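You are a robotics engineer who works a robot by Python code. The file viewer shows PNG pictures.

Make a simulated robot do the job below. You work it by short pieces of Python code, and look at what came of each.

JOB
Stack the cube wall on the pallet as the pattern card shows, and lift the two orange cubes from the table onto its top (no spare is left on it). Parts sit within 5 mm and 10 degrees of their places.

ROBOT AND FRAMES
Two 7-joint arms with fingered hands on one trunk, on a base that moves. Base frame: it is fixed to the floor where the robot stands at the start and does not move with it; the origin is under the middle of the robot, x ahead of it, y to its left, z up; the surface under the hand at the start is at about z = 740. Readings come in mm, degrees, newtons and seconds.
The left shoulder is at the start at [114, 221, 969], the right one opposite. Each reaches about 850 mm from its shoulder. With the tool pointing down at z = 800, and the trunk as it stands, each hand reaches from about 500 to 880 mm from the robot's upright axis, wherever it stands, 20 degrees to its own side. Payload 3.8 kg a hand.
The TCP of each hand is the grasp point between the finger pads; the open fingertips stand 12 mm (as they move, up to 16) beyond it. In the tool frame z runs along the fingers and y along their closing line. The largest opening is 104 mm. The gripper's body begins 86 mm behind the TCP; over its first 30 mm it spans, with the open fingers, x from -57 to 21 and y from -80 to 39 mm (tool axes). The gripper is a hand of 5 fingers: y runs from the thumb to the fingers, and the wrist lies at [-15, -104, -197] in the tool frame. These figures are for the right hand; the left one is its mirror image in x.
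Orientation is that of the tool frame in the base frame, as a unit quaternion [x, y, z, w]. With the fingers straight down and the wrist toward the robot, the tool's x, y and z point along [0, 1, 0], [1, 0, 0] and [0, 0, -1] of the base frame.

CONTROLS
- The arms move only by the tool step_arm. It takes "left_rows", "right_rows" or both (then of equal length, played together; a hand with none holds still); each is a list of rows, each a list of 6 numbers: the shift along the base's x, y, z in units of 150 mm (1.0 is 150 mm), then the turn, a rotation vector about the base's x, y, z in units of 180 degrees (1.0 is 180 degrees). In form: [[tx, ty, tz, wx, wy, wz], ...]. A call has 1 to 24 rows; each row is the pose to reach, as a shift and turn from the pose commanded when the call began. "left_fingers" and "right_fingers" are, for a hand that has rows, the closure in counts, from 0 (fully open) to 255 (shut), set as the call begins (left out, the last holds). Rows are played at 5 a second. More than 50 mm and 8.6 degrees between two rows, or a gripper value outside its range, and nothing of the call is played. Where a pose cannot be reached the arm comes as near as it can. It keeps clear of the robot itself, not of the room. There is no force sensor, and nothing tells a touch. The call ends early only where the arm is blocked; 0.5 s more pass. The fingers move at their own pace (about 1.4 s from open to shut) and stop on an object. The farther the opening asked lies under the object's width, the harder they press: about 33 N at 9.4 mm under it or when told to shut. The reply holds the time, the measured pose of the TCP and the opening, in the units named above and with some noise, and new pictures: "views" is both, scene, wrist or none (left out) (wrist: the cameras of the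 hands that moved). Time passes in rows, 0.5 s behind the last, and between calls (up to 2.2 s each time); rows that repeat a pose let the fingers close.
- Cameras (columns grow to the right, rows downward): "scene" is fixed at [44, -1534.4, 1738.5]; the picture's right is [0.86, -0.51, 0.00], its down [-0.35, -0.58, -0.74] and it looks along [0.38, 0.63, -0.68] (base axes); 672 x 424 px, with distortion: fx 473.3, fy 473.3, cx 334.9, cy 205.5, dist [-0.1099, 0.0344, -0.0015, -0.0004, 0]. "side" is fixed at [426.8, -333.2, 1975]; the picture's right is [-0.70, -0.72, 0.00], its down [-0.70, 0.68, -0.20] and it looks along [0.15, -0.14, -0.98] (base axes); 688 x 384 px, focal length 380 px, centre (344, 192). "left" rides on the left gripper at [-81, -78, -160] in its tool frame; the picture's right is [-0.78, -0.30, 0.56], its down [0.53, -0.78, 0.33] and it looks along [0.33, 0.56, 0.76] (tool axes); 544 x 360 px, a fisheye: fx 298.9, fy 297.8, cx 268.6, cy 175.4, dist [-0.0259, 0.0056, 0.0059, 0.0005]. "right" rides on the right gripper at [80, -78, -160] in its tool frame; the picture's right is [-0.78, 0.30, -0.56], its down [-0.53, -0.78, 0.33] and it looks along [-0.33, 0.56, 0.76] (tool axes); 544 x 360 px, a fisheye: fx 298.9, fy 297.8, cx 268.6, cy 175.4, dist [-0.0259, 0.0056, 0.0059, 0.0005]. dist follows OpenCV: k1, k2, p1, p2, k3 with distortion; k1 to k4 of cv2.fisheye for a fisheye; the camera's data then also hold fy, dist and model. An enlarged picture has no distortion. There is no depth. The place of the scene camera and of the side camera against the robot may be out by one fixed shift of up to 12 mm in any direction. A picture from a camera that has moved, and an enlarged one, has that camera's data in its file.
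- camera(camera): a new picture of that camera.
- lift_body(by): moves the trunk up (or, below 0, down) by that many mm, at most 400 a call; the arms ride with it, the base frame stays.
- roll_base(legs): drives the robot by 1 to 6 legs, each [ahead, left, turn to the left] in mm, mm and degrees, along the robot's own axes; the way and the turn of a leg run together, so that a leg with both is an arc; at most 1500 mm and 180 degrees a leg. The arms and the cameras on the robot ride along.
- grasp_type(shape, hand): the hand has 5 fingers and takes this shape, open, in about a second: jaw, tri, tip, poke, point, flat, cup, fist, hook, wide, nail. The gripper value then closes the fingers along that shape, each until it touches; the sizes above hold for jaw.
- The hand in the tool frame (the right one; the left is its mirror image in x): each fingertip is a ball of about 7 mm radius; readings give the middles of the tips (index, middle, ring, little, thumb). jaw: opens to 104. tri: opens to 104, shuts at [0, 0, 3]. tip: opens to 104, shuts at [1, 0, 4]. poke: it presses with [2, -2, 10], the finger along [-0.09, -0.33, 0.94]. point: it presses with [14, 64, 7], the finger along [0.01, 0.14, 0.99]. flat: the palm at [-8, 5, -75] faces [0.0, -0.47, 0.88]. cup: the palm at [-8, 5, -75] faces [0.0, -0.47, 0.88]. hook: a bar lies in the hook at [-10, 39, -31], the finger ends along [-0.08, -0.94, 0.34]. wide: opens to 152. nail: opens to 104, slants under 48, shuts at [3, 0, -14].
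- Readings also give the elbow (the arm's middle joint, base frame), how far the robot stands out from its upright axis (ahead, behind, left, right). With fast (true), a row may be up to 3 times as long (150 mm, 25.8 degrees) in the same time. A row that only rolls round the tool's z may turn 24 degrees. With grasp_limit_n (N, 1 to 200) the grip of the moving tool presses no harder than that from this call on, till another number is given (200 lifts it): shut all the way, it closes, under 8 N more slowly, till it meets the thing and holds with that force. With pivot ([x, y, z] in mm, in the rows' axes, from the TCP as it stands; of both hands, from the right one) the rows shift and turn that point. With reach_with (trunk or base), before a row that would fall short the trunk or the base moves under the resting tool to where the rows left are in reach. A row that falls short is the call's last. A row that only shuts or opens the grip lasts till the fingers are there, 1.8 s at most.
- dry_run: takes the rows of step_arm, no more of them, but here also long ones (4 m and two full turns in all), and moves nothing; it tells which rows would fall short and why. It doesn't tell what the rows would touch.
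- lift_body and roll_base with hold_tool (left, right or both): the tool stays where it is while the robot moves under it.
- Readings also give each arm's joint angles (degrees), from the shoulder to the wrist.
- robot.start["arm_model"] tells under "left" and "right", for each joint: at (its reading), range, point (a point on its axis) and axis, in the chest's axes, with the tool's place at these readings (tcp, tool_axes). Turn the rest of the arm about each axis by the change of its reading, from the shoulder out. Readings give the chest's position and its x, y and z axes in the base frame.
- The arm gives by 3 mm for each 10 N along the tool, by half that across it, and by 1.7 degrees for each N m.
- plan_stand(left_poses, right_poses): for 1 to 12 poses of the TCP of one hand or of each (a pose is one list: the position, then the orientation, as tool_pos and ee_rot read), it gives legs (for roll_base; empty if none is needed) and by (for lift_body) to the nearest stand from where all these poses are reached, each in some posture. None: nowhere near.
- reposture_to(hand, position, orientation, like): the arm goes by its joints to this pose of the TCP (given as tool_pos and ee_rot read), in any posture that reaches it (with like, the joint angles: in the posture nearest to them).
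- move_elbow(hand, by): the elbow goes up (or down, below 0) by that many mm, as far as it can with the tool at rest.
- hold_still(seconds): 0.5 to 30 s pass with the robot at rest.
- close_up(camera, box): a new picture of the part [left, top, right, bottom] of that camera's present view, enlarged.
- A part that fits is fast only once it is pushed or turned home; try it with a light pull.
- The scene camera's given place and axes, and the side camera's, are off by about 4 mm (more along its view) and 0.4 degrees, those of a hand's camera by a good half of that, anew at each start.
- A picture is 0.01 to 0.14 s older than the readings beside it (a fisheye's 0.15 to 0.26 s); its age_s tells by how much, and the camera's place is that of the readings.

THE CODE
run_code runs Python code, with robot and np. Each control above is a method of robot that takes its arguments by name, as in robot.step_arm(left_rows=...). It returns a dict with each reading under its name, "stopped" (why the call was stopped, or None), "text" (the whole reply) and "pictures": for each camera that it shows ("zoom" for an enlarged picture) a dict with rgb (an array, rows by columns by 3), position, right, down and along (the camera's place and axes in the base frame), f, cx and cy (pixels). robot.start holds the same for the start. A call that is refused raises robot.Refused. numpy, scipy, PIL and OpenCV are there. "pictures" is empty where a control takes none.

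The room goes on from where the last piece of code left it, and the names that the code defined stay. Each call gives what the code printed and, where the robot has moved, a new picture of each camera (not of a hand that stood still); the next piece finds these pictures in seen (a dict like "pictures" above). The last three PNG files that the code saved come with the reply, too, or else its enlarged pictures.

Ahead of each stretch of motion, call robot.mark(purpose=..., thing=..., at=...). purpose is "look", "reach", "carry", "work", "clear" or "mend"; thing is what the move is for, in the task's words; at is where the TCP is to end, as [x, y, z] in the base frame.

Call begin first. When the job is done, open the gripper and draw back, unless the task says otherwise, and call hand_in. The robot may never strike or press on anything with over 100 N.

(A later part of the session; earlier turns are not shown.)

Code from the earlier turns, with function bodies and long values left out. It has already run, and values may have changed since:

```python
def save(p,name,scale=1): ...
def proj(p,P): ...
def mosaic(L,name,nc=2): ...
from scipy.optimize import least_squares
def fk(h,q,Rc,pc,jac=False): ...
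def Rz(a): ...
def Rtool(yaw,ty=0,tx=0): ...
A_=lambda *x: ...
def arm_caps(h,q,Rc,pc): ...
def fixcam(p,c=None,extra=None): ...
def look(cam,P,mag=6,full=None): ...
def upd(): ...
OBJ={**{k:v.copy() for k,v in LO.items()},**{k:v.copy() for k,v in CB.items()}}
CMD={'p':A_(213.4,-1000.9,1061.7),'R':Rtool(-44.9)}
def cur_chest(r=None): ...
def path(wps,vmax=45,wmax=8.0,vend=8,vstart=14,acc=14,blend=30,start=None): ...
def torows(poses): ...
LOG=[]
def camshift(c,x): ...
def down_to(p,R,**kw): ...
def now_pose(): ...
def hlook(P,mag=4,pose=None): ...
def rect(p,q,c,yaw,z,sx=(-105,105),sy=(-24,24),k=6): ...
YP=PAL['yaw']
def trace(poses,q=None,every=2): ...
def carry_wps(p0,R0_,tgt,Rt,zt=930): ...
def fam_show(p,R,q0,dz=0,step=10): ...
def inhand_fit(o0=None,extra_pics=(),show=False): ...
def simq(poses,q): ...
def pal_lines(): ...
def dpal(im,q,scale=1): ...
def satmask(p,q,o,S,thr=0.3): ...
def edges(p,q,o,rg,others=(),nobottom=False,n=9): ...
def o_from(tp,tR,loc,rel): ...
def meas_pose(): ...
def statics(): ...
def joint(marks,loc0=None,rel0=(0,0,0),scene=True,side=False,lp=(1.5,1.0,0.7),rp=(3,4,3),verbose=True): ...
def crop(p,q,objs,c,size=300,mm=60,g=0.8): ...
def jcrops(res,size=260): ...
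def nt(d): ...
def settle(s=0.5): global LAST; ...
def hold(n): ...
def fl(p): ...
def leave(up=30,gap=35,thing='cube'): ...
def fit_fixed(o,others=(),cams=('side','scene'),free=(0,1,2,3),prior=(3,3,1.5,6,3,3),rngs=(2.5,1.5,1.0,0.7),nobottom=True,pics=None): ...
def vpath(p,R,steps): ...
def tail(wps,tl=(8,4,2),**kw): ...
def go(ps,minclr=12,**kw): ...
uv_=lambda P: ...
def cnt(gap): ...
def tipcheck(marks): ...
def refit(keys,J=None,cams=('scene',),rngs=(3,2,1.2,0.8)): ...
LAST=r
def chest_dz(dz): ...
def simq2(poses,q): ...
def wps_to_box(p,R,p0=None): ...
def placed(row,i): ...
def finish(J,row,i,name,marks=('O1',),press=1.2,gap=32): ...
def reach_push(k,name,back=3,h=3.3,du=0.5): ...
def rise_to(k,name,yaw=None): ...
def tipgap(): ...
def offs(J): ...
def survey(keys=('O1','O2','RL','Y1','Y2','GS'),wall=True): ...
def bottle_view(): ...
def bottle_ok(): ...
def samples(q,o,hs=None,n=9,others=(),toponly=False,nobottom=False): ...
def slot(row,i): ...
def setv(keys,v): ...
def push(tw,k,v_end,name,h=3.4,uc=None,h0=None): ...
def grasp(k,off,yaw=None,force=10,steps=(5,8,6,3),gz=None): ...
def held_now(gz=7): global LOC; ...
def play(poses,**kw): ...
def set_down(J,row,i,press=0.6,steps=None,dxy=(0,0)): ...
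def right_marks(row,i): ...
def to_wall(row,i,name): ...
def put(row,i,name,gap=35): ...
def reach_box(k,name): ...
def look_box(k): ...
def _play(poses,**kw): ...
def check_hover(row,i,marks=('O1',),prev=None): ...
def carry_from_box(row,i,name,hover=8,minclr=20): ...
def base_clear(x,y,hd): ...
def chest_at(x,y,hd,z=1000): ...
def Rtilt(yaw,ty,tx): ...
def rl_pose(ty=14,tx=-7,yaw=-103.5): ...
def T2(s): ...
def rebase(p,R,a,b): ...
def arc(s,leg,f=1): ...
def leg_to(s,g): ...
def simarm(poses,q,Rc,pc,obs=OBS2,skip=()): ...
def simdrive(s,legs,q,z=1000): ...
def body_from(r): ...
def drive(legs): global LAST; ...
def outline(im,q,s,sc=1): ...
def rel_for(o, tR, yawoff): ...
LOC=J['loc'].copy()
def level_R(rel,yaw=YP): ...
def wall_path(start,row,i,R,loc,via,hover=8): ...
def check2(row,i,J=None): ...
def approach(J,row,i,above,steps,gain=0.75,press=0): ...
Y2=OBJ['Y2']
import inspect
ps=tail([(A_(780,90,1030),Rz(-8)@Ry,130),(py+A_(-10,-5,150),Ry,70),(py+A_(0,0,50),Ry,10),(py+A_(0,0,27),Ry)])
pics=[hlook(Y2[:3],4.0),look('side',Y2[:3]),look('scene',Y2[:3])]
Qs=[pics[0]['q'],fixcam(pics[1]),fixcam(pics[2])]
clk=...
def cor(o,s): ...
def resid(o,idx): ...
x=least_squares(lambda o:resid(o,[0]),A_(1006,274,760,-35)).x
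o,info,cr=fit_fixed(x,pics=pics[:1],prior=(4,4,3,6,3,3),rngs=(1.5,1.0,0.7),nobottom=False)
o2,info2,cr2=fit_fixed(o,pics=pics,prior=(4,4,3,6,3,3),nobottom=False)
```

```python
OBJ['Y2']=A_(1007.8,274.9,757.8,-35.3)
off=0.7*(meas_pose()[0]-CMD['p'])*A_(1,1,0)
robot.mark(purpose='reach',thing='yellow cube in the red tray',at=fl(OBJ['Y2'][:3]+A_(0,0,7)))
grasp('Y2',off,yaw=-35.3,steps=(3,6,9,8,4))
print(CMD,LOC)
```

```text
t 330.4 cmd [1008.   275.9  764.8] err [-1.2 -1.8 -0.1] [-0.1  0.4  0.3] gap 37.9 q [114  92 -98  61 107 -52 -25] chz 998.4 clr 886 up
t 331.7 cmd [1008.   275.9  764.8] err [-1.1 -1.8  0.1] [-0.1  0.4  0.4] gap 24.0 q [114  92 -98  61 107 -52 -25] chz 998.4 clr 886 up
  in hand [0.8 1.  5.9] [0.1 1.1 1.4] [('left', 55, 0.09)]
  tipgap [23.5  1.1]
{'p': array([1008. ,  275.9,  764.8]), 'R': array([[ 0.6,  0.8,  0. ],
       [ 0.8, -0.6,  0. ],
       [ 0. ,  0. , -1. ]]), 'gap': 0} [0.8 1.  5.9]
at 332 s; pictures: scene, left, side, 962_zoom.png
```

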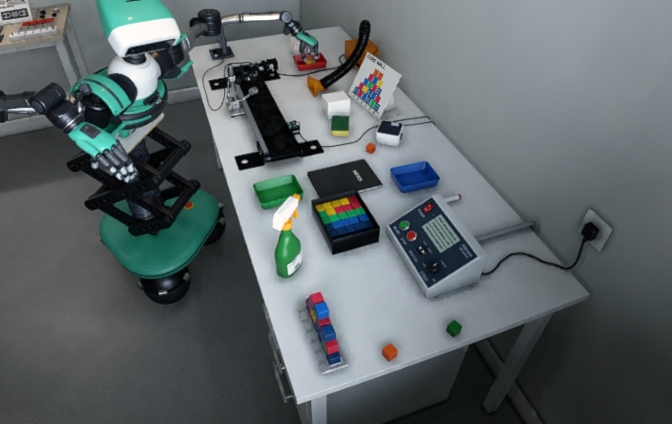

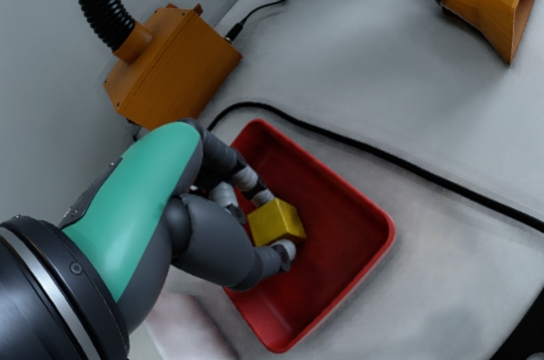

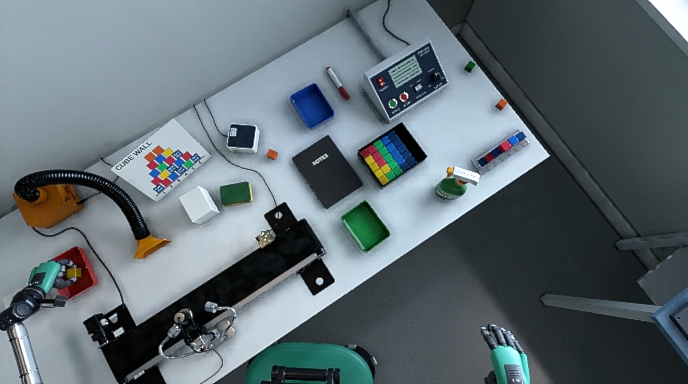

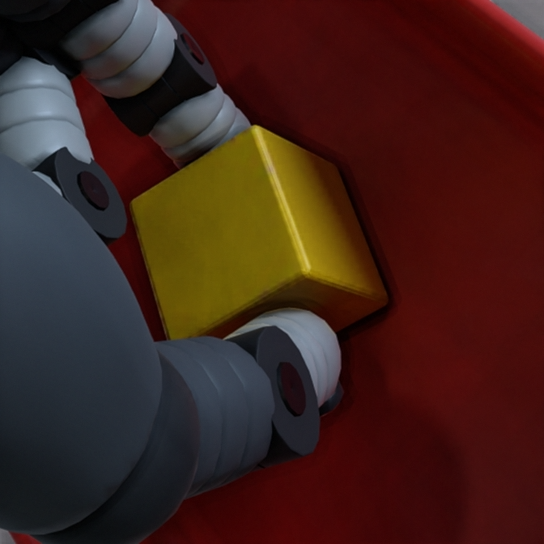

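```python
REL=(0,0,0)
b=body_from(LAST); q=np.array(LAST['left_joint angles']); Rc,pc=cur_chest(); print(b,LAST['left_elbow'])
p0=CMD['p'].copy(); R0=CMD['R'].copy()
for hi,yw in [(A_(640,-130,1055),-40),(A_(600,-200,1055),-35),(A_(680,-60,1055),-45)]:
    Rh=Rtool(yw)
    psB=path([(p0+A_(0,0,50),R0,12),(p0+A_(-10,-5,150),R0,70),(A_(790,100,1040),Rtool(-40),130),(hi,Rh)],vstart=8,vend=14)
    print('hi',hi); q1=simarm(psB,q,Rc,pc)
    for g in [(-62,-588,-45),(-45,-570,-47)]:
        s=simdrive(b,[leg_to(b,g)],q1,z=997)
        Rc2,pc2=chest_at(*g,997); p2,R2,_=fk('left',q1,Rc2,pc2); print('  tool',p2)
        t=slot(4,3)
        ps=wall_path((p2,R2),4,3,Rtool(YP),LOC,[(A_(400,-985,1010),Rtool(-30),60)])
        q2=simarm(ps,q1,Rc2,pc2,skip=('wall',))
save(np.zeros((8,8,3),np.uint8),'a.png')
```

```text
[145.9 146.7 -46.6] [607.6, 405.0, 980.5]
hi [ 640. -130. 1055.]
 rows 18 q [137.  55. -77. 102.  99. -86.  23.] elb [ 658.  252. 1076.] clr 36 fing white @0 m 21 j5 @10 
 drive to [ -62. -588.  -45.] arm clr 44 up post (0, np.float64(0.21)) base [ 87. 179.  64.]
  tool [ 440.4 -851.4 1051.2]
 rows 12 q [128.  24. -97. 101.  69. -79.  80.] elb [ 425. -635. 1063.] clr 53 fore2 head @11 m 29 j5 @0 
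 drive to [ -45. -570.  -47.] arm clr 42 up post (0, np.float64(0.21)) base [ 80. 198.  64.]
  tool [ 447.9 -850.7 1051.2]
 rows 12 q [128.  22. -97. 100.  69. -80.  82.] elb [ 436. -641. 1065.] clr 53 fore2 head @11 m 29 j5 @0 
hi [ 600. -200. 1055.]
 rows 20 q [138.  42. -79.  96.  94. -85.  35.] elb [ 650.  187. 1100.] clr 36 fing white @0 m 21 j5 @10 
 drive to [ -62. -588.  -45.] arm clr 51 tips head (0, np.float64(0.79)) base [ 87. 179.  64.]
  tool [ 402.4 -922.5 1051.1]
 rows 11 q [128.  24. -97. 101.  69. -79.  80.] elb [ 425. -635. 1062.] clr 52 fore2 head @10 m 31 j5 @0 
 drive to [ -45. -570.  -47.] arm clr 52 tips head (0, np.float64(0.79)) base [ 80. 198.  64.]
  tool [ 407.4 -920.5 1051.1]
 rows 11 q [128.  22. -97. 100.  69. -80.  81.] elb [ 436. -641. 1064.] clr 53 fore2 head @10 m 30 j5 @0 
hi [ 680.  -60. 1055.]
 rows 16 q [137.  67. -75. 103. 106. -89.   8.] elb [ 653.  307. 1054.] clr 36 fing white @0 m 21 j5 @10 
 drive to [ -62. -588.  -45.] arm clr 26 elb post (0, np.float64(0.36)) base [ 87. 179.  64.]
  tool [ 478.4 -780.2 1051.3]
 rows 14 q [128.  24. -97. 101.  70. -78.  80.] elb [ 425. -635. 1065.] clr 54 fore2 head @13 m 27 j5 @0 
 drive to [ -45. -570.  -47.] arm clr 28 elb post (0, np.float64(0.36)) base [ 80. 198.  64.]
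  tool [ 488.4 -781.  1051.3]
 rows 14 q [128.  22. -98. 100.  70. -79.  82.] elb [ 436. -640. 1066.] clr 54 fore2 head @13 m 27 j5 @0
at 332 s; pictures: a.png
```

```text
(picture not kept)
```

```python
hi=A_(600,-200,1055); Rh=Rtool(-35)
psB=path([(p0+A_(0,0,50),R0,12),(p0+A_(-10,-5,150),R0,70),(A_(790,100,1040),Rtool(-40),130),(hi,Rh)],vstart=8,vend=14)
print(robot.dry_run(left_rows=torows(psB))['text'][:400])
robot.mark(purpose='carry',thing='yellow cube to row 4, place 3',at=fl(slot(4,3)+A_(0,0,6)))
r=play(psB); print(LAST['left_elbow'],tipgap())
b=body_from(LAST); q=np.array(LAST['left_joint angles']); g=(-52,-578,-46)
s=simdrive(b,[leg_to(b,g)],q,z=LAST['chest position'][2])
Rc2,pc2=chest_at(*g,997); p2,R2,_=fk('left',q,Rc2,pc2); print('  tool',p2)
ps=wall_path((p2,R2),4,3,Rtool(YP),LOC,[(A_(385,-990,990),Rtool(-28),60)])
q2=simarm(ps,q,Rc2,pc2,skip=('wall',))
```

```text
every row is in reach
left fingertips at the last pose, as now bent (base frame): [[606.0, -220.0, 1051.0], [606.0, -195.0, 1105.0], [620.0, -187.0, 1113.0], [630.0, -182.0, 1119.0], [593.0, -186.0, 1052.0]]
t 336.3 cmd [ 600. -200. 1055.] err [-1.3 -4.6  1.8] [0.4 0.4 0.1] gap 23.5 q [139  41 -80  95  94 -86  35] chz 997.0 clr 517 fing
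clock: 336.3
left_tool_pos: [598.7, -204.6, 1056.8]
left_ee_rot: [0.985, 0.172, -0.003, -0.004]
left_finger_gap: 23.5
left_shape: tip
left_fingertips: [[-0.4, 19.9, 4.3], [9.2, -1.5, -59.3], [25.7, -4.4, -65.1], [36.9, -4.7, -70.8], [-0.4, -17.3, 2.9]]
left_joint angles: [139.0, 40.6, -79.8, 94.9, 94.5, -85.7, 34.6]
left_elbow: [645.8, 181.8, 1101.1]
right_tool_pos: [49.8, -442.8, 998.4]
right_ee_rot: [0.929, 0.37, 0.0, -0.001]
right_finger_gap: 103.7
right_shape: jaw
right_fingertips: [[5.8, 58.5, 3.6], [-11.4, 58.7, 3.8], [-28.5, 58.7, 1.4], [-43.1, 57.4, -19.2], [0.4, -59.0, 1.2]]
right_joint angles: [81.3, 136.4, -39.5, 117.5, 126.4, -67.5, -5.6]
right_elbow: [-207.2, -112.2, 1100.1]
left joints allow a turn about the tool's z of: [100.0, -120.0]
trunk travel left (down, up): [-87.0, 369.0]
robot x, y, heading: [146.4, 142.3, -46.5]
stands out: [615.0, 359.0, 461.0, 538.0]
chest position: [196.0, 94.9, 997.0]
chest axes: [[0.6436, -0.6811, -0.3491], [0.7268, 0.6868, 0.0], [0.2397, -0.2537, 0.9371]]
Traceback (most recent call last):
  File "code107", line 5, in <module>
    r=play(psB); print(LAST['left_elbow'],tipgap())
  File "code73", line 7, in play
    return _play(poses,**kw)
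  File "code77", line 6, in _play
    if VERB[0]: return _p2(poses,**kw)
                       ~~~^^^^^^^^^^^^
  File "code23", line 54, in play
    if np.linalg.norm(e)>4 or 'short' in r['text']: print(r['text']); raise RuntimeError('short')
                                                                      ^^^^^^^^^^^^^^^^^^^^^^^^^^^
RuntimeError: short
at 336 s; pictures: scene, left, side
```

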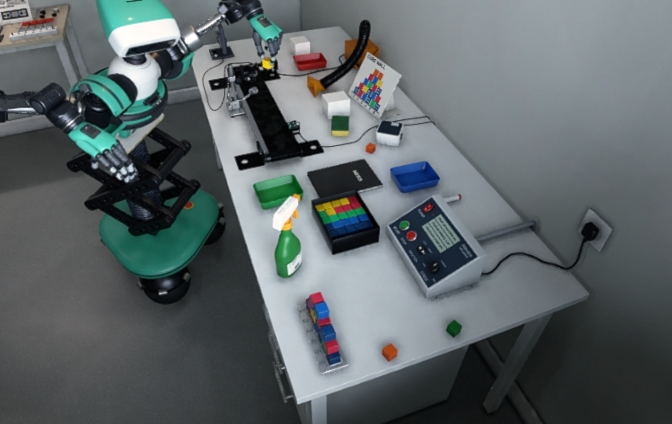

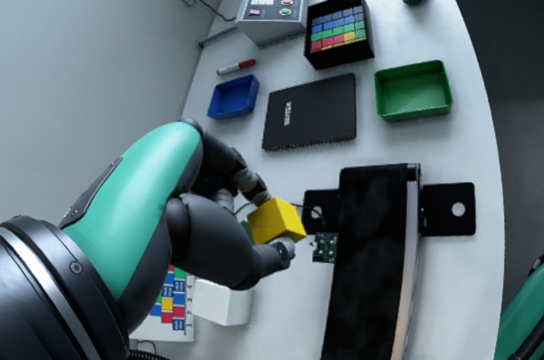

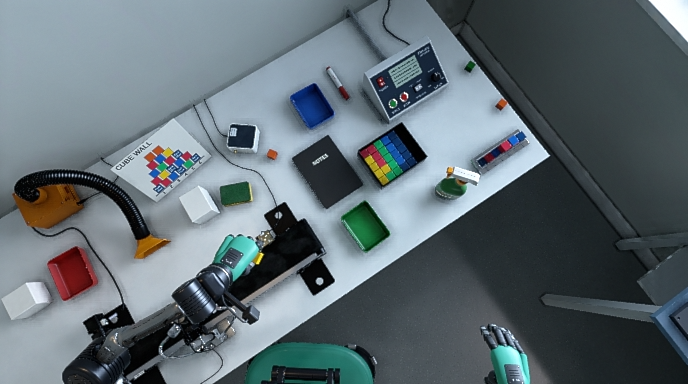

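```python
print(CMD['p'],LAST['clock'],tipgap())
b=body_from(LAST); q=np.array(LAST['left_joint angles']); g=(-52,-578,-46)
s=simdrive(b,[leg_to(b,g)],q,z=LAST['chest position'][2])
Rc2,pc2=chest_at(*g,997); p2,R2,_=fk('left',q,Rc2,pc2); print('  tool',p2)
ps=wall_path((p2,R2),4,3,Rtool(YP),LOC,[(A_(385,-990,990),Rtool(-28),60)])
q2=simarm(ps,q,Rc2,pc2,skip=('wall',))
assert np.allclose(CMD['p'],hi) and LAST['clock']>336
b=drive([leg_to(b,g)])
q=np.array(LAST['left_joint angles']); Rc,pc=cur_chest()
J=held_now(6); print(tipgap())
ps=wall_path(None,4,3,Rtool(YP+0.4),LOC,[(A_(385,-990,990),Rtool(-28),60)])
q2=simarm(ps,q,Rc,pc,skip=('wall',))
survey(wall=False)
mosaic(jcrops(J),'a.png')
```

```text
[ 600. -200. 1055.] 336.3 (np.float64(23.200000000000003), np.float64(1.299999999999999))
 drive to [ -52. -578.  -46.] arm clr 57 tips head (0, np.float64(0.79)) base [ 82. 190.  64.]
  tool [ 404.6 -923.1 1056.1]
 rows 11 q [128.  22. -98. 100.  70. -79.  81.] elb [ 431. -638. 1066.] clr 54 fore2 head @10 m 30 j5 @0 
base [-77.3, -586.4, -46.7] body [ -78.2 -586.4  -46.6] clear (97, 163, 144) tool [ 374.4 -935.3 1058.4] rode [ 375.5 -933.7 1055. ] dyaw -0.16 stopped None
  in hand [ 0.5 -0.6  6. ] [-0.5  0.9  0.5] [('left', 12, 0.1)]
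(np.float64(21.799999999999997), np.float64(1.9999999999999991))
 rows 11 q [127.  27. -97. 101.  69. -78.  78.] elb [ 415. -631. 1060.] clr 50 fore2 head @10 m 31 j5 @0 
O1 shift [-0.1  0. ] [(31, 0.11), (50, 0.17)] | O2 shift [-0.1 -0.1] [(56, 0.18), (49, 0.2)] | GS shift [0.1 0. ] [(31, 0.18), (58, 0.12)] |
at 341 s; pictures: scene, right, left, side, a.png
```

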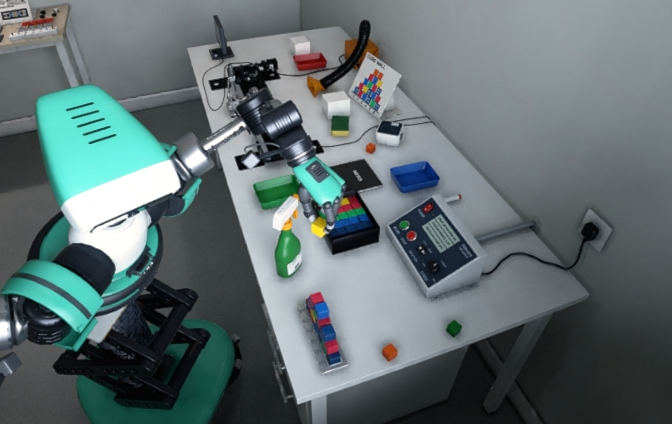

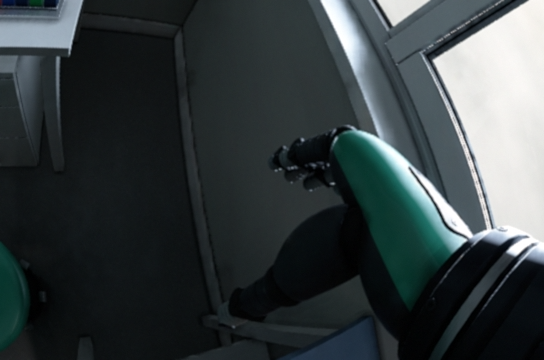

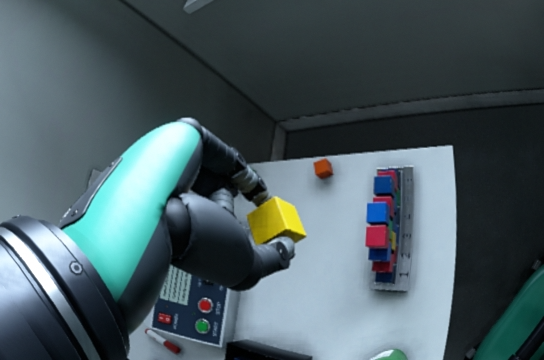

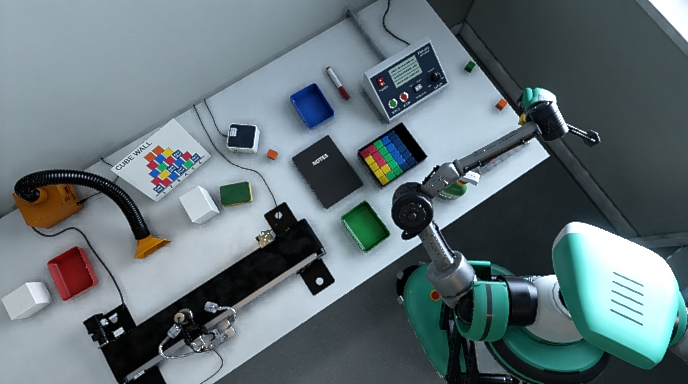

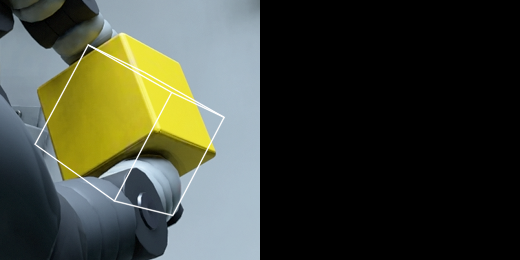

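```python
import types, dis
mine={'a','b_','z1','z2','z3','z4','b','q','Rc','pc','up','psU','q1','g','s','Rc2','pc2','p2','R2','ps','q2','r','cr','pics','o','info','o2','info2','cr2','p','n','Qs','clk','cor','resid','idx','x','off','REL','p0','R0','hi','yw','Rh','psB','t','J','f'}
def gl(code):
    out={i.argval for i in dis.get_instructions(code) if i.opname=='LOAD_GLOBAL'}
    for c in code.co_consts:
        if isinstance(c,types.CodeType): out|=gl(c)
    return out
for k_,v_ in list(globals().items()):
    if isinstance(v_,types.FunctionType) and v_.__code__.co_filename.startswith('code'):
        hit=gl(v_.__code__)&mine
        if hit: print(k_,hit)
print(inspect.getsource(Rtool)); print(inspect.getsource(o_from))
```

```text
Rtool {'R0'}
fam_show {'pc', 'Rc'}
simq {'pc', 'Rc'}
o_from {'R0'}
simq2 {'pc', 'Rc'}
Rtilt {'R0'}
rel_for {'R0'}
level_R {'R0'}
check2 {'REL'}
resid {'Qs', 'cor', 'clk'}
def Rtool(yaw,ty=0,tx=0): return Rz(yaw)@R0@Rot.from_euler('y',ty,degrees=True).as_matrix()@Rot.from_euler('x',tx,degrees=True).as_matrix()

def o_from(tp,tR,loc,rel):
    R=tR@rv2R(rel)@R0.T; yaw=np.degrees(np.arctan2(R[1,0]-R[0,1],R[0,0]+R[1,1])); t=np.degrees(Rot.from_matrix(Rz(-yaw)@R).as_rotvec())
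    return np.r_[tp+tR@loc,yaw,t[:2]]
at 341 s; pictures: none, as the robot has not moved
```

```python
R0=np.array([[0.,1,0],[1,0,0],[0,0,-1]])
print(o_from(CMD['p'],CMD['R'],LOC,np.zeros(3)))
J=held_now(6); REL=J['rel'].copy(); mosaic(jcrops(J),'a.png')
q=np.array(LAST['left_joint angles']); Rc,pc=cur_chest()
for via in ([(A_(375,-985,1000),Rtool(-42),60)],[(A_(365,-995,985),Rtool(-38),60)],[]):
    ps=wall_path(None,4,3,Rtool(YP+0.4),LOC,via)
    q2=simarm(ps,q,Rc,pc,skip=('wall',))
print([(p.round(),round(o_from(p,R,LOC,np.zeros(3))[3])) for p,R in ps])
```

```text
[ 374.9 -934.2 1049.   -70.4    0.     0. ]
  in hand [0.5 1.6 5.3] [ 3.4  0.8 -1.5] [('left', 56, 0.09)]
 rows 14 q [ 130.   14. -101.   90.   74.  -97.  109.] elb [ 378. -684. 1076.] clr 55 elb head @13 m 17 j5 @9 
 rows 14 q [ 130.   14. -101.   90.   74.  -97.  109.] elb [ 378. -684. 1077.] clr 55 elb head @13 m 17 j5 @9 
 rows 14 q [ 130.   14. -101.   90.   74.  -97.  109.] elb [ 378. -684. 1076.] clr 55 elb head @13 m 17 j5 @9 
[(array([ 373., -938., 1049.]), -68), (array([ 371., -944., 1039.]), -64), (array([ 368., -953., 1024.]), -58), (array([ 364., -964., 1005.]), -50), (array([ 360., -975.,  986.]), -43), (array([ 356., -986.,  967.]), -35), (array([ 352., -997.,  948.]), -27), (array([  347., -1008.,   929.]), -20), (array([  343., -1015.,   907.]), -14), (array([  340., -1016.,   884.]), -11), (array([  340., -1016.,   871.]), -11), (array([  340., -1016.,   863.]), -11), (array([  340., -1016.,   859.]), -11), (array([  340., -1016.,   857.]), -11)]
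at 341 s; pictures: a.png
```

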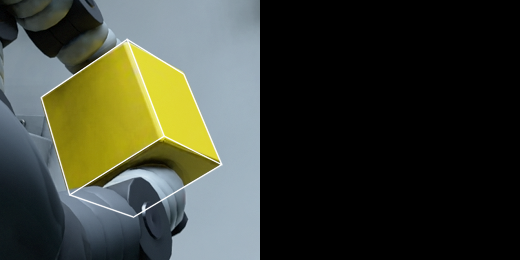

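```python
R=Rtool(YP-0.8); loc=A_(0.5,0.6,5.5)
robot.mark(purpose='carry',thing='yellow cube to row 4, place 3',at=fl(slot(4,3)-R@loc))
r=go(wall_path(None,4,3,R,loc,[]),minclr=20)
J=check2(4,3); mosaic(jcrops(J),'a.png',4)
```

```text
go 14 rows, clr 55 elb head row 13 margin 17
t 344.3 cmd [  340.8 -1016.5   856.9] err [-0.3 -0.3  3. ] [ 0.   0.3 -0.1] gap 22.1 q [ 131   15 -100   90   74  -97  107] chz 993.9 clr 53 elb
Traceback (most recent call last):
  File "code93", line 6, in check2
    J=joint(list(right_marks(row,i)),LOC if J is None else J['loc'],REL if J is None else J['rel'],lp=(1.5,1.0,1.2),verbose=False)
  File "code38", line 37, in joint
    ms.append(edges(p,q,o,rg,oth,nobottom=(k is not None and k not in TABLE)))
              ~~~~~^^^^^^^^^^^^^^^^^^^^^^^^^^^^^^^^^^^^^^^^^^^^^^^^^^^^^^^^^^
  File "code38", line 12, in edges
    return find_edges(p,q,o,satmask(p,q,o,samples(q,o,HS,n=n,others=[(x,HS) for x in others],nobottom=nobottom)),rg)
                                          ~~~~~~~^^^^^^^^^^^^^^^^^^^^^^^^^^^^^^^^^^^^^^^^^^^^^^^^^^^^^^^^^^^^^^
  File "code68", line 15, in samples
    for oo,hh in others: ok&=~hit(q['position'],P,np.array(oo),hh)
                              ~~~^^^^^^^^^^^^^^^^^^^^^^^^^^^^^^^^^
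TypeError: 'set' object is not callable
at 344 s; pictures: scene, left, side, 987_zoom.png, 988_zoom.png, 989_zoom.png
```

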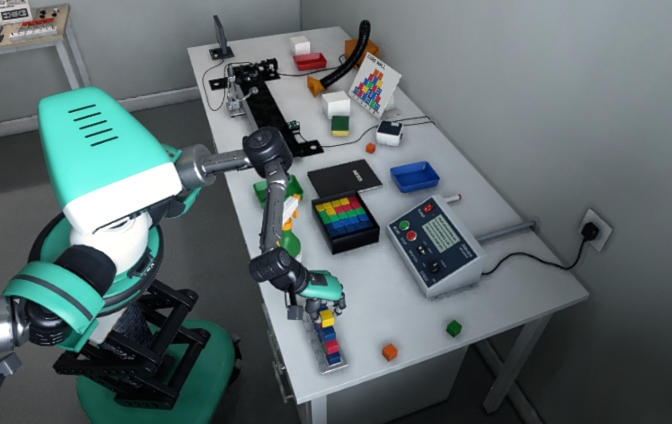

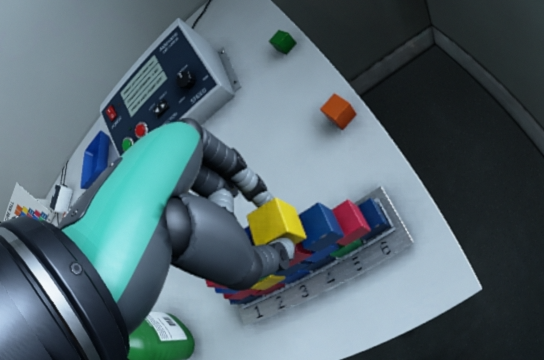

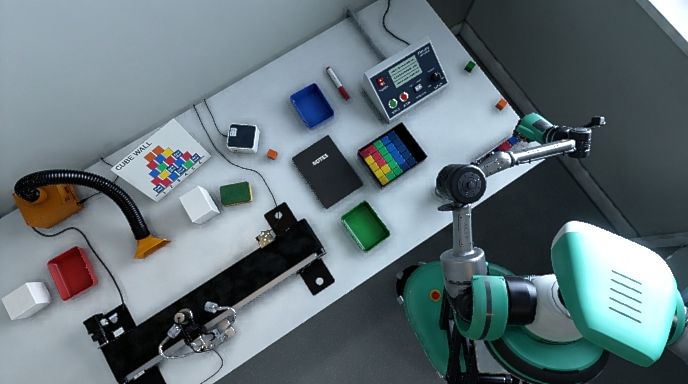

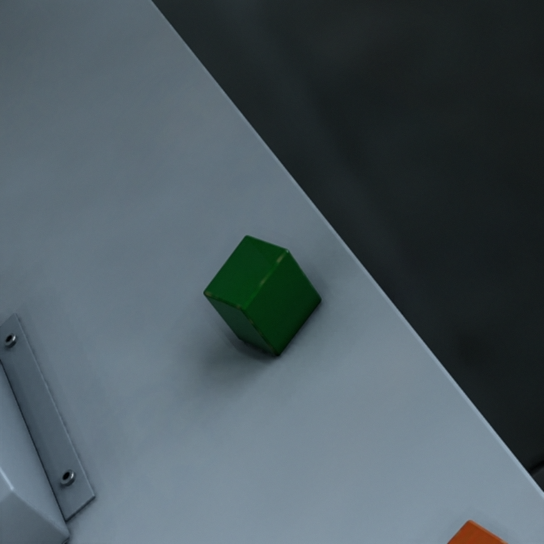

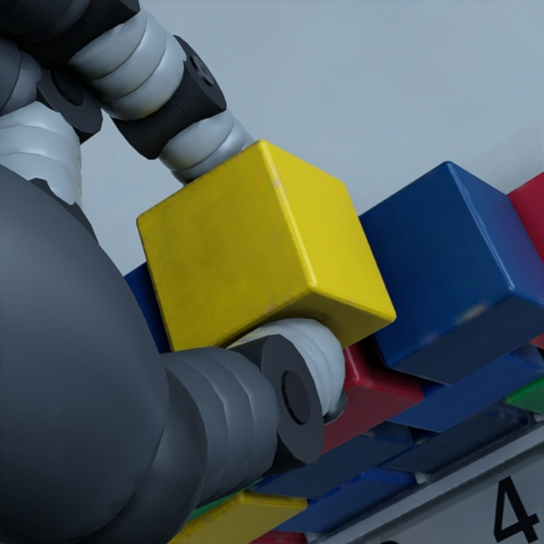

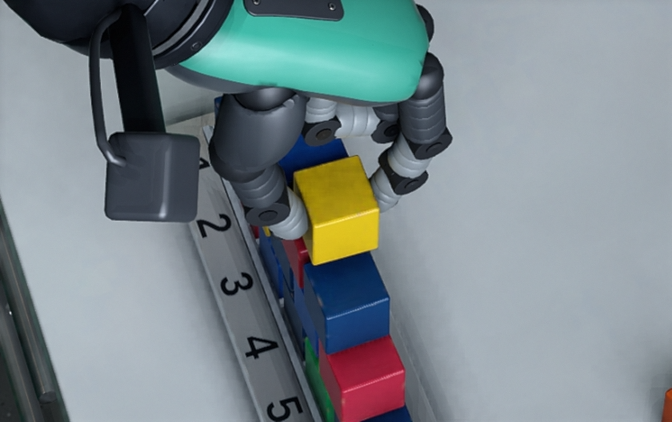

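```python
import linecache, ast
def find_def(name):
    found=[]
    for fn_,ent in linecache.cache.items():
        if fn_.startswith('code') and len(ent)>2:
            src=''.join(ent[2])
            try: tree=ast.parse(src)
            except Exception: continue
            for nd in tree.body:
                if isinstance(nd,ast.FunctionDef) and nd.name==name: found.append((int(fn_[4:]),ast.get_source_segment(src,nd)))
    return sorted(found)
fd=find_def('hit'); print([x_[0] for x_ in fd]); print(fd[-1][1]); exec(fd[-1][1])
print({n_:len(find_def(n_)) for n_ in list(mine)+['gl','via','loc','R','k_','v_','mine'] if find_def(n_)})
J=check2(4,3); mosaic(jcrops(J),'a.png',4)
```

```text
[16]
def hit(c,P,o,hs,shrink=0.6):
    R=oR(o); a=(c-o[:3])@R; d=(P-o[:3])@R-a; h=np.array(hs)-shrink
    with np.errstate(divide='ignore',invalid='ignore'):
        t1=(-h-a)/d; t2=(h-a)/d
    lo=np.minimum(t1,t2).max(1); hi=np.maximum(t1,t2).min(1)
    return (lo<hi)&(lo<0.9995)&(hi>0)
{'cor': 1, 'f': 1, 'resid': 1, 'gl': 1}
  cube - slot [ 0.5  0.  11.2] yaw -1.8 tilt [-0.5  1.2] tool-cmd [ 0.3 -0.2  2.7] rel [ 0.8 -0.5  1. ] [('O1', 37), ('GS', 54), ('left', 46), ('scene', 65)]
at 344 s; pictures: a.png
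```

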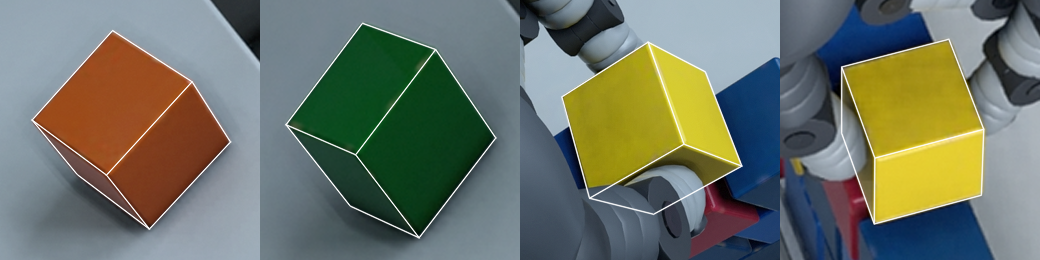

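```python
approach(J,4,3,2.2,(3,3,2,1))
J=check2(4,3,J); mosaic(jcrops(J),'a.png',4)
```

```text
t 345.3 cmd [  340.3 -1016.5   847.9] err [-0.9 -0.4  2.5] [0.2 0.4 0.2] gap 22.1 q [ 130   14 -101   90   74  -97  109] chz 994.4 clr 51 elb
  cube - slot [-0.9 -1.3  3.5] yaw -0.7 tilt [ 0.2 -0. ] tool-cmd [-0.4 -1.   3.2] rel [ 0.4 -0.2  1.6] [('O1', 38), ('GS', 61), ('left', 48), ('scene', 61)]
at 345 s; pictures: scene, left, side, a.png
```

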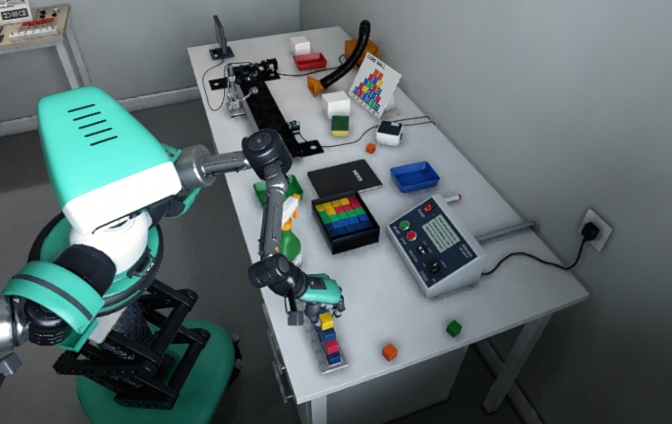

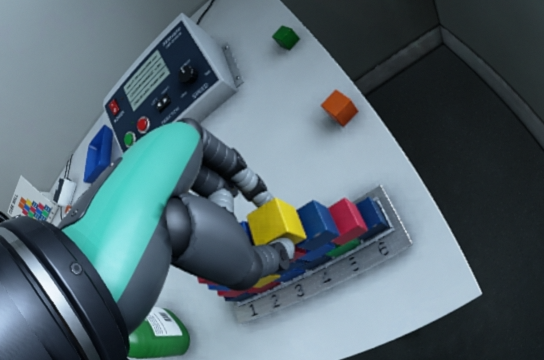

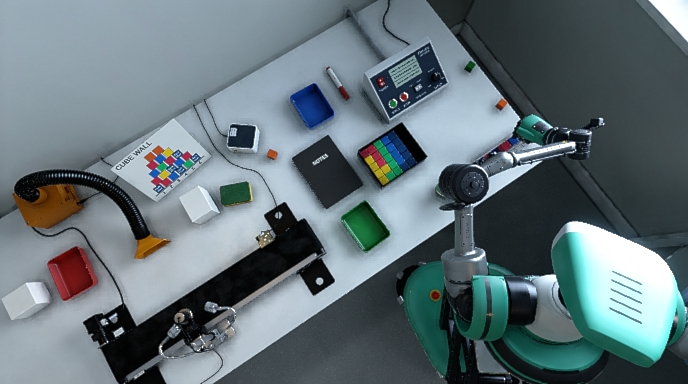

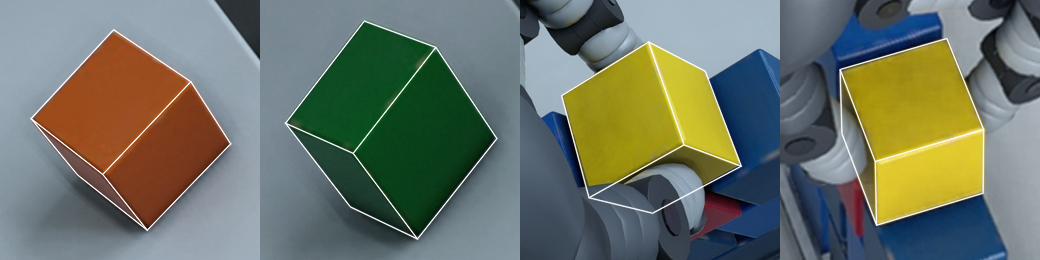

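```python
approach(J,4,3,0,(1.5,1.5,1,0.5),press=0.6)
J=check2(4,3,J); mosaic(jcrops(J),'a.png',4)
# plan: next orange cube(s)
q=np.array(LAST['left_joint angles']); Rc,pc=cur_chest()
for k_ in ('O1','O2'): print(k_,OBJ[k_])
print(slot(5,1),slot(5,2))
```

```text
t 346.5 cmd [  341.4 -1015.8   843.8] err [-1.8 -1.   4.9] [-0.1  0.6  0.2] gap 22.2 q [ 130   14 -101   90   74  -97  110] chz 994.4 clr 49 elb
clock: 346.5
left_tool_pos: [339.6, -1016.8, 848.7]
left_ee_rot: [0.765, 0.644, 0.002, 0.002]
left_finger_gap: 22.2
left_shape: tip
left_fingertips: [[-0.8, 19.2, 3.9], [9.2, -1.5, -59.3], [26.0, -4.7, -65.2], [36.9, -4.7, -70.8], [-0.8, -17.1, 2.9]]
left_joint angles: [129.9, 13.8, -101.3, 90.1, 73.9, -97.0, 110.0]
left_elbow: [376.2, -686.2, 1069.7]
right_tool_pos: [-176.2, -1175.7, 999.5]
right_ee_rot: [0.929, 0.37, 0.0, 0.0]
right_finger_gap: 103.7
right_shape: jaw
right_fingertips: [[5.8, 58.5, 3.6], [-11.4, 58.7, 3.8], [-28.5, 58.7, 1.4], [-43.1, 57.4, -19.2], [0.4, -59.0, 1.2]]
right_joint angles: [81.5, 136.6, -39.1, 117.2, 126.6, -67.9, -5.7]
right_elbow: [-430.7, -846.4, 1095.2]
left joints allow a turn about the tool's z of: [190.0, -70.0]
trunk travel left (down, up): [-86.0, 370.0]
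robot x, y, heading: [-77.2, -586.2, -46.7]
stands out: [642.0, 370.0, 337.0, 538.0]
chest position: [-29.0, -639.7, 994.4]
chest axes: [[0.6429, -0.68, -0.3525], [0.7267, 0.687, 0.0001], [0.2421, -0.2562, 0.9358]]
Traceback (most recent call last):
  File "code94", line 5, in approach
    return play(vpath(p,dR@CMD['R'],steps))
  File "code73", line 7, in play
    return _play(poses,**kw)
  File "code77", line 6, in _play
    if VERB[0]: return _p2(poses,**kw)
                       ~~~^^^^^^^^^^^^
  File "code23", line 54, in play
    if np.linalg.norm(e)>4 or 'short' in r['text']: print(r['text']); raise RuntimeError('short')
                                                                      ^^^^^^^^^^^^^^^^^^^^^^^^^^^
RuntimeError: short
at 347 s; pictures: scene, side
```

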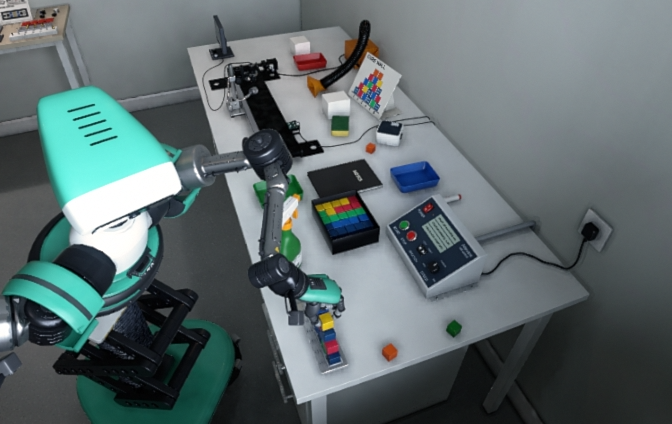

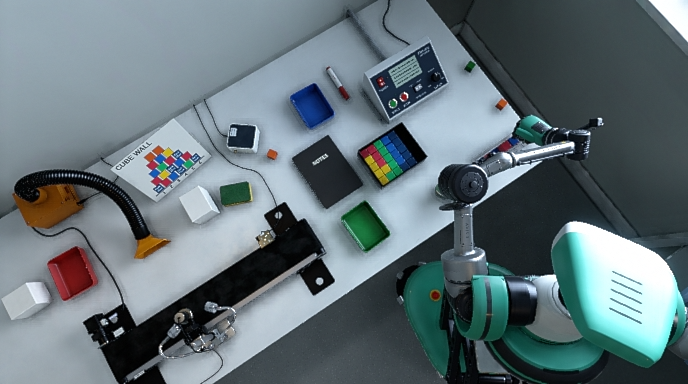

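```python
J=check2(4,3,J); mosaic(jcrops(J),'a.png',4); print(J['loc'])
for k_ in ('O1','O2'): print(k_,OBJ[k_])
print(slot(5,1),slot(5,2)); print([ (l['e']) for l in LOG[-12:]])
```

```text
cube - slot [-0.2 -0.2 -0.1] yaw 1.0 tilt [-0.6 -0.6] tool-cmd [-1.2 -0.7  4.1] rel [-0.3 -0.6  0.3] [('O1', 45), ('GS', 48), ('left', 50), ('scene', 65)]
[0.3 0.9 4.6]
O1 [  452.9 -1114.1   754.6     4.4]
O2 [ 866.5 -429.1  754.6   24. ]
[ 350.2 -972.   869.4] [  344.4 -1001.4   869.4]
[array([-1.3, -2.2, -0.6]), array([-1.6, -0.9,  0.5]), array([-3. , -1.4, -0.4]), array([ 0. , -1.5, -0.6]), array([-1.7, -3.2,  0.3]), array([-0.2, -1.8,  0.5]), array([-1.2, -1.8, -0.1]), array([-1.1, -1.8,  0.1]), array([-1.3, -4.6,  1.8]), array([-0.3, -0.3,  3. ]), array([-0.9, -0.4,  2.5]), array([-1.8, -1. ,  4.9])]
at 347 s; pictures: a.png
```

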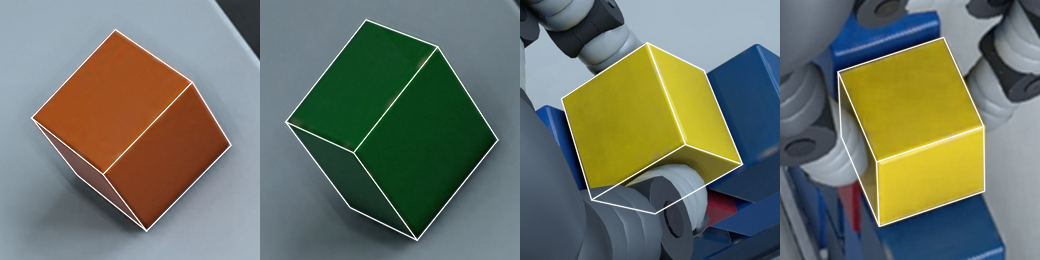

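```python
CMD['p']=CMD['p']+A_(-0.5,-0.4,2.9)
pz=[look('side',A_(900,-415,770)),look('scene',A_(900,-415,770))]
save(pz[0]['rgb'],'a.png'); save(pz[1]['rgb'],'b.png')
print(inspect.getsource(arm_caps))
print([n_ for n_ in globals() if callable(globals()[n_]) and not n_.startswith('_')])
```

```text
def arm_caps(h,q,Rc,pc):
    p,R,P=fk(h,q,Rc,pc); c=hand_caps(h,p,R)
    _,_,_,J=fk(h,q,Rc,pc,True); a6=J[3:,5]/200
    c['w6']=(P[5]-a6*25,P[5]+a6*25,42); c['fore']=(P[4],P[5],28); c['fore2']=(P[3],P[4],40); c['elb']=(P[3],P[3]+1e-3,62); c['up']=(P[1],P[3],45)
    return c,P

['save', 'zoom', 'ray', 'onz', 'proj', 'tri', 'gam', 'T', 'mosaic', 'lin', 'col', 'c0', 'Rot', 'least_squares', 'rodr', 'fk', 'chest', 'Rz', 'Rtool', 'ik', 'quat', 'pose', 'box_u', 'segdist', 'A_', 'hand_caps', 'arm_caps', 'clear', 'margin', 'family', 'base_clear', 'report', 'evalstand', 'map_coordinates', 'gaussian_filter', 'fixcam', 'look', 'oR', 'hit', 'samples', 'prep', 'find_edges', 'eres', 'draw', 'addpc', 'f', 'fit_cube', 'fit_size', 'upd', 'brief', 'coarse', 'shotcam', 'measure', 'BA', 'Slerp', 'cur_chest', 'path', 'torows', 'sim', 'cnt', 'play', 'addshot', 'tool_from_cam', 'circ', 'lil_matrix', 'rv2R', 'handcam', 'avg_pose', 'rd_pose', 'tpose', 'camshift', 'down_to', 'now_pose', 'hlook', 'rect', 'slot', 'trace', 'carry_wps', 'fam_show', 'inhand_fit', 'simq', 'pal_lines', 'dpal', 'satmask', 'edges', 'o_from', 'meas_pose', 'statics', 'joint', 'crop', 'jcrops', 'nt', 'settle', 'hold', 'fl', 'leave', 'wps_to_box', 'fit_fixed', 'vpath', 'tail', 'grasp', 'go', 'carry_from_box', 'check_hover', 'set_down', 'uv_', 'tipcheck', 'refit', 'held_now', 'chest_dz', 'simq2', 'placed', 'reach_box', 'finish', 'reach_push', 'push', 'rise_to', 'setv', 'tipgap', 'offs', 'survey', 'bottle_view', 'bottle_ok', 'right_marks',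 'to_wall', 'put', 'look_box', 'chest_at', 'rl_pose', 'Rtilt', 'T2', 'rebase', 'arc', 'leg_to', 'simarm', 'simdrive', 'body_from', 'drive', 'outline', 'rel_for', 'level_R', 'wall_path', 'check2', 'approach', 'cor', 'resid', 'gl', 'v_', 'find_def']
at 347 s; pictures: a.png, b.png
```

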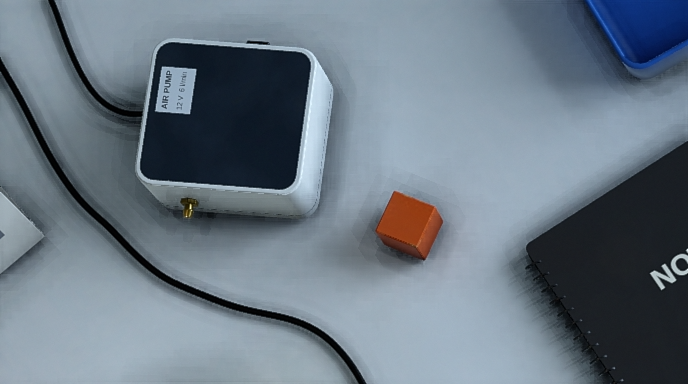

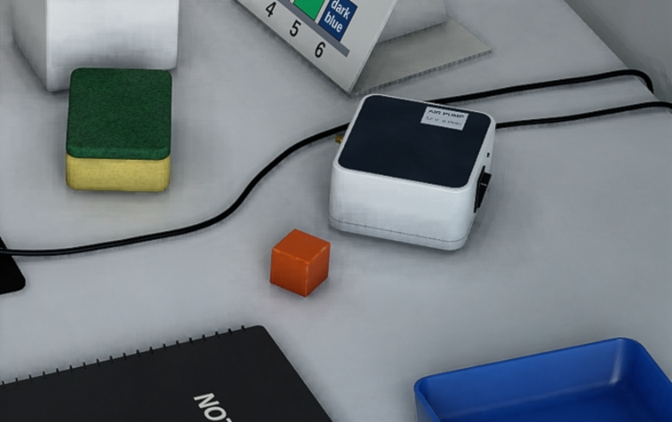

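```python
Qz=[fixcam(p_) for p_ in pz]
def tri2(uvs):
    def f_(X): return np.concatenate([proj(q_,X)[0]-np.array(u_) for q_,u_ in zip(Qz,uvs)])
    r_=least_squares(f_,A_(900,-400,790)); return r_.x,np.abs(r_.fun).max()
for uvs in [((298,193),(332,167)),((315,52),(472,196)),((396,191),(297,229))]: print(tri2(uvs))
```

```text
(array([ 910.1, -395.7,  787.9]), np.float64(0.4131963902084408))
(array([ 968.1, -457. ,  782.3]), np.float64(2.413981714848319))
(array([ 869.3, -432.2,  782.9]), np.float64(12.47909467291521))
at 347 s; pictures: none, as the robot has not moved
```

```python
q=np.array(LAST['left_joint angles']); Rc,pc=cur_chest()
O2=OBJ['O2']; pO=O2[:3]+A_(0,0,7); RO=Rtool(O2[3])
pa=CMD['p'].copy(); Ra=CMD['R'].copy()
for via in ([(A_(400,-985,940),Rtool(-13),60),(A_(740,-700,950),Rtool(0),150)],[(A_(420,-990,950),Rtool(-20),60),(A_(740,-720,970),Rtool(-10),150)]):
    psO=tail([(pa+A_(0,0,45),Ra,20)]+via+[(pO+A_(-8,-8,110),Rz(-3)@RO,60),(pO+A_(0,0,50),RO,10),(pO+A_(0,0,24),RO)],vstart=6)
    q1=simarm(psO,q,Rc,pc,skip=('wall',)); q1=simarm([(pO,RO)],q1,Rc,pc)
    for i_ in (1,2):
        psW=wall_path((pO,RO),5,i_,Rtool(YP),A_(0.3,0,6.5),[(pO+A_(0,0,50),RO,12),(pO+A_(-10,-15,120),RO,50),(A_(720,-720,970),Rtool(-10),150),(A_(430,-960,975),Rtool(-22),70)])
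        q2=simarm(psW,q1,Rc,pc,skip=('wall',))
print(robot.dry_run(left_rows=torows(psO[::2]+[(pO,RO)]))['text'][:300])
```

```text
rows 26 q [ 120.   69. -108.   34.   76.  -58.   42.] elb [ 437. -427.  992.] clr 31 fing card @25 m 15 j5 @2 
 rows 1 q [ 116.   69. -109.   34.   78.  -55.   43.] elb [ 438. -429.  984.] clr 25 fing card @0 m 32 j3 @0 
 rows 25 q [ 137.   23. -102.  100.   79.  -97.  109.] elb [ 394. -642. 1098.] clr 28 fing card @0 m 16 j5 @20 
 rows 26 q [ 136.   17. -102.   93.   78.  -97.  107.] elb [ 380. -667. 1096.] clr 28 fing card @0 m 17 j5 @21 
 rows 26 q [ 119.   69. -107.   34.   75.  -58.   42.] elb [ 437. -427.  992.] clr 31 fing card @25 m 16 j5 @2 
 rows 1 q [ 116.   69. -107.   34.   77.  -55.   43.] elb [ 438. -429.  983.] clr 25 fing card @0 m 32 j3 @0 
 rows 25 q [ 136.   23. -101.  100.   78.  -98.  109.] elb [ 396. -642. 1095.] clr 28 fing card @0 m 15 j5 @20 
 rows 26 q [ 135.   17. -101.   93.   78.  -98.  107.] elb [ 381. -667. 1093.] clr 28 fing card @0 m 16 j5 @21 
every row is in reach
left fingertips at the last pose, as now bent (base frame): [[883.0, -422.0, 757.0], [861.0, -422.0, 820.0], [851.0, -408.0, 826.0], [846.0, -398.0, 832.0], [851.0, -438.0, 759.0]]
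at 347 s; pictures: scene, side
```

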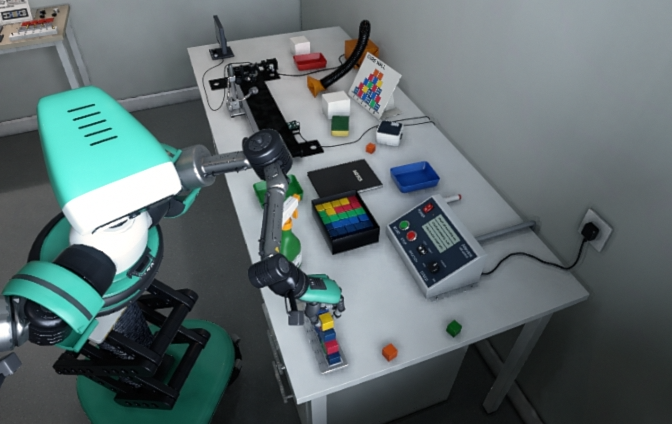

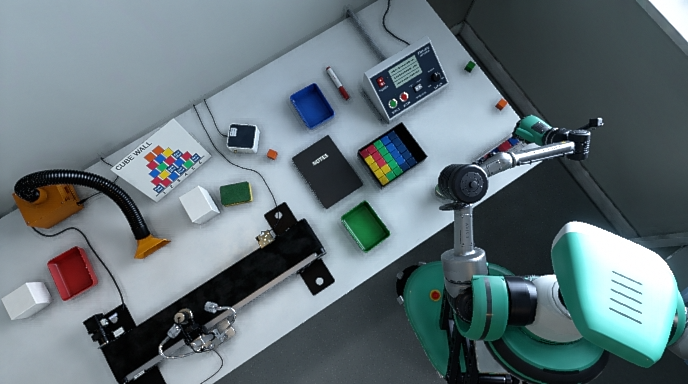

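```python
leave(up=30,gap=35,thing='yellow cube in row 4, place 3'); CMD['gap']=35
q=np.array(LAST['left_joint angles']); Rc,pc=cur_chest()
robot.mark(purpose='reach',thing='orange cube by the air pump',at=fl(pO))
psO=tail([(CMD['p']+A_(0,0,22),CMD['R'],20),(A_(410,-985,945),Rtool(-15),60),(A_(740,-700,950),Rtool(0),150),(pO+A_(-8,-8,110),Rz(-3)@RO,60),(pO+A_(0,0,50),RO,10),(pO+A_(0,0,26),RO)],vstart=16)
simarm(psO,q,Rc,pc,skip=('wall','card'))
go(psO,minclr=25)
cr=placed(4,3)
upd(); pics=[hlook(O2[:3],4.0),look('side',O2[:3]),look('scene',O2[:3])]
print('pose',meas_pose()[0],CMD['p'],tipgap())
o,info,cr1=fit_fixed(O2,pics=pics[:1],free=(0,1,2,3),prior=(4,4,0.5,6,3,3),rngs=(4,2.5,1.5,1.0,0.7),nobottom=False); print(o,info)
o2,info2,cr2=fit_fixed(o,pics=pics[1:],free=(0,1,3),prior=(4,4,3,6,3,3),nobottom=False); print(o2,info2)
mosaic(cr+cr1+cr2,'a.png',5); save(pics[2]['rgb'],'b.png')
```

```text
t 348.8 cmd [  340.9 -1016.2   876.7] err [-1.7 -0.   1.2] [-0.2  0.6  0.2] gap 36.2 q [132  14 -99  89  75 -99 108] chz 994.4 clr 60 elb
 rows 25 q [ 120.   69. -107.   34.   75.  -58.   42.] elb [ 437. -427.  992.] clr 67 elb head @0 m 15 j5 @0 
go 25 rows, clr 67 elb head row 0 margin 15
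t 349.4 cmd [  342.8 -1015.3   891.7] err [-3.2 -0.1 -0.6] [-0.2  0.6  0.2] gap 36.2 q [ 133   14  -99   88   76 -100  107] chz 997.9 clr 69 elb
t 355.0 cmd [ 866.5 -429.1  787.6] err [-2.7 -1.3 -1.6] [-0.1  0.3  0.1] gap 36.2 q [ 119   70 -107   35   75  -59   43] chz 998.1 clr 224 up
placed 4.3 [-0.3  0.4 -0.8] yaw 1.5 [(25, 0.35), (47, 0.12)]
pose [ 863.7 -431.   786.8] [ 866.5 -429.1  787.6] (np.float64(35.6), np.float64(0.6999999999999993))
[ 868.3 -427.9  754.5   24. ] [(50, 0.06)]
[ 866.5 -428.8  754.5   22.5] [(13, 0.37), (56, 0.17)]
at 355 s; pictures: scene, left, side, a.png, b.png
```

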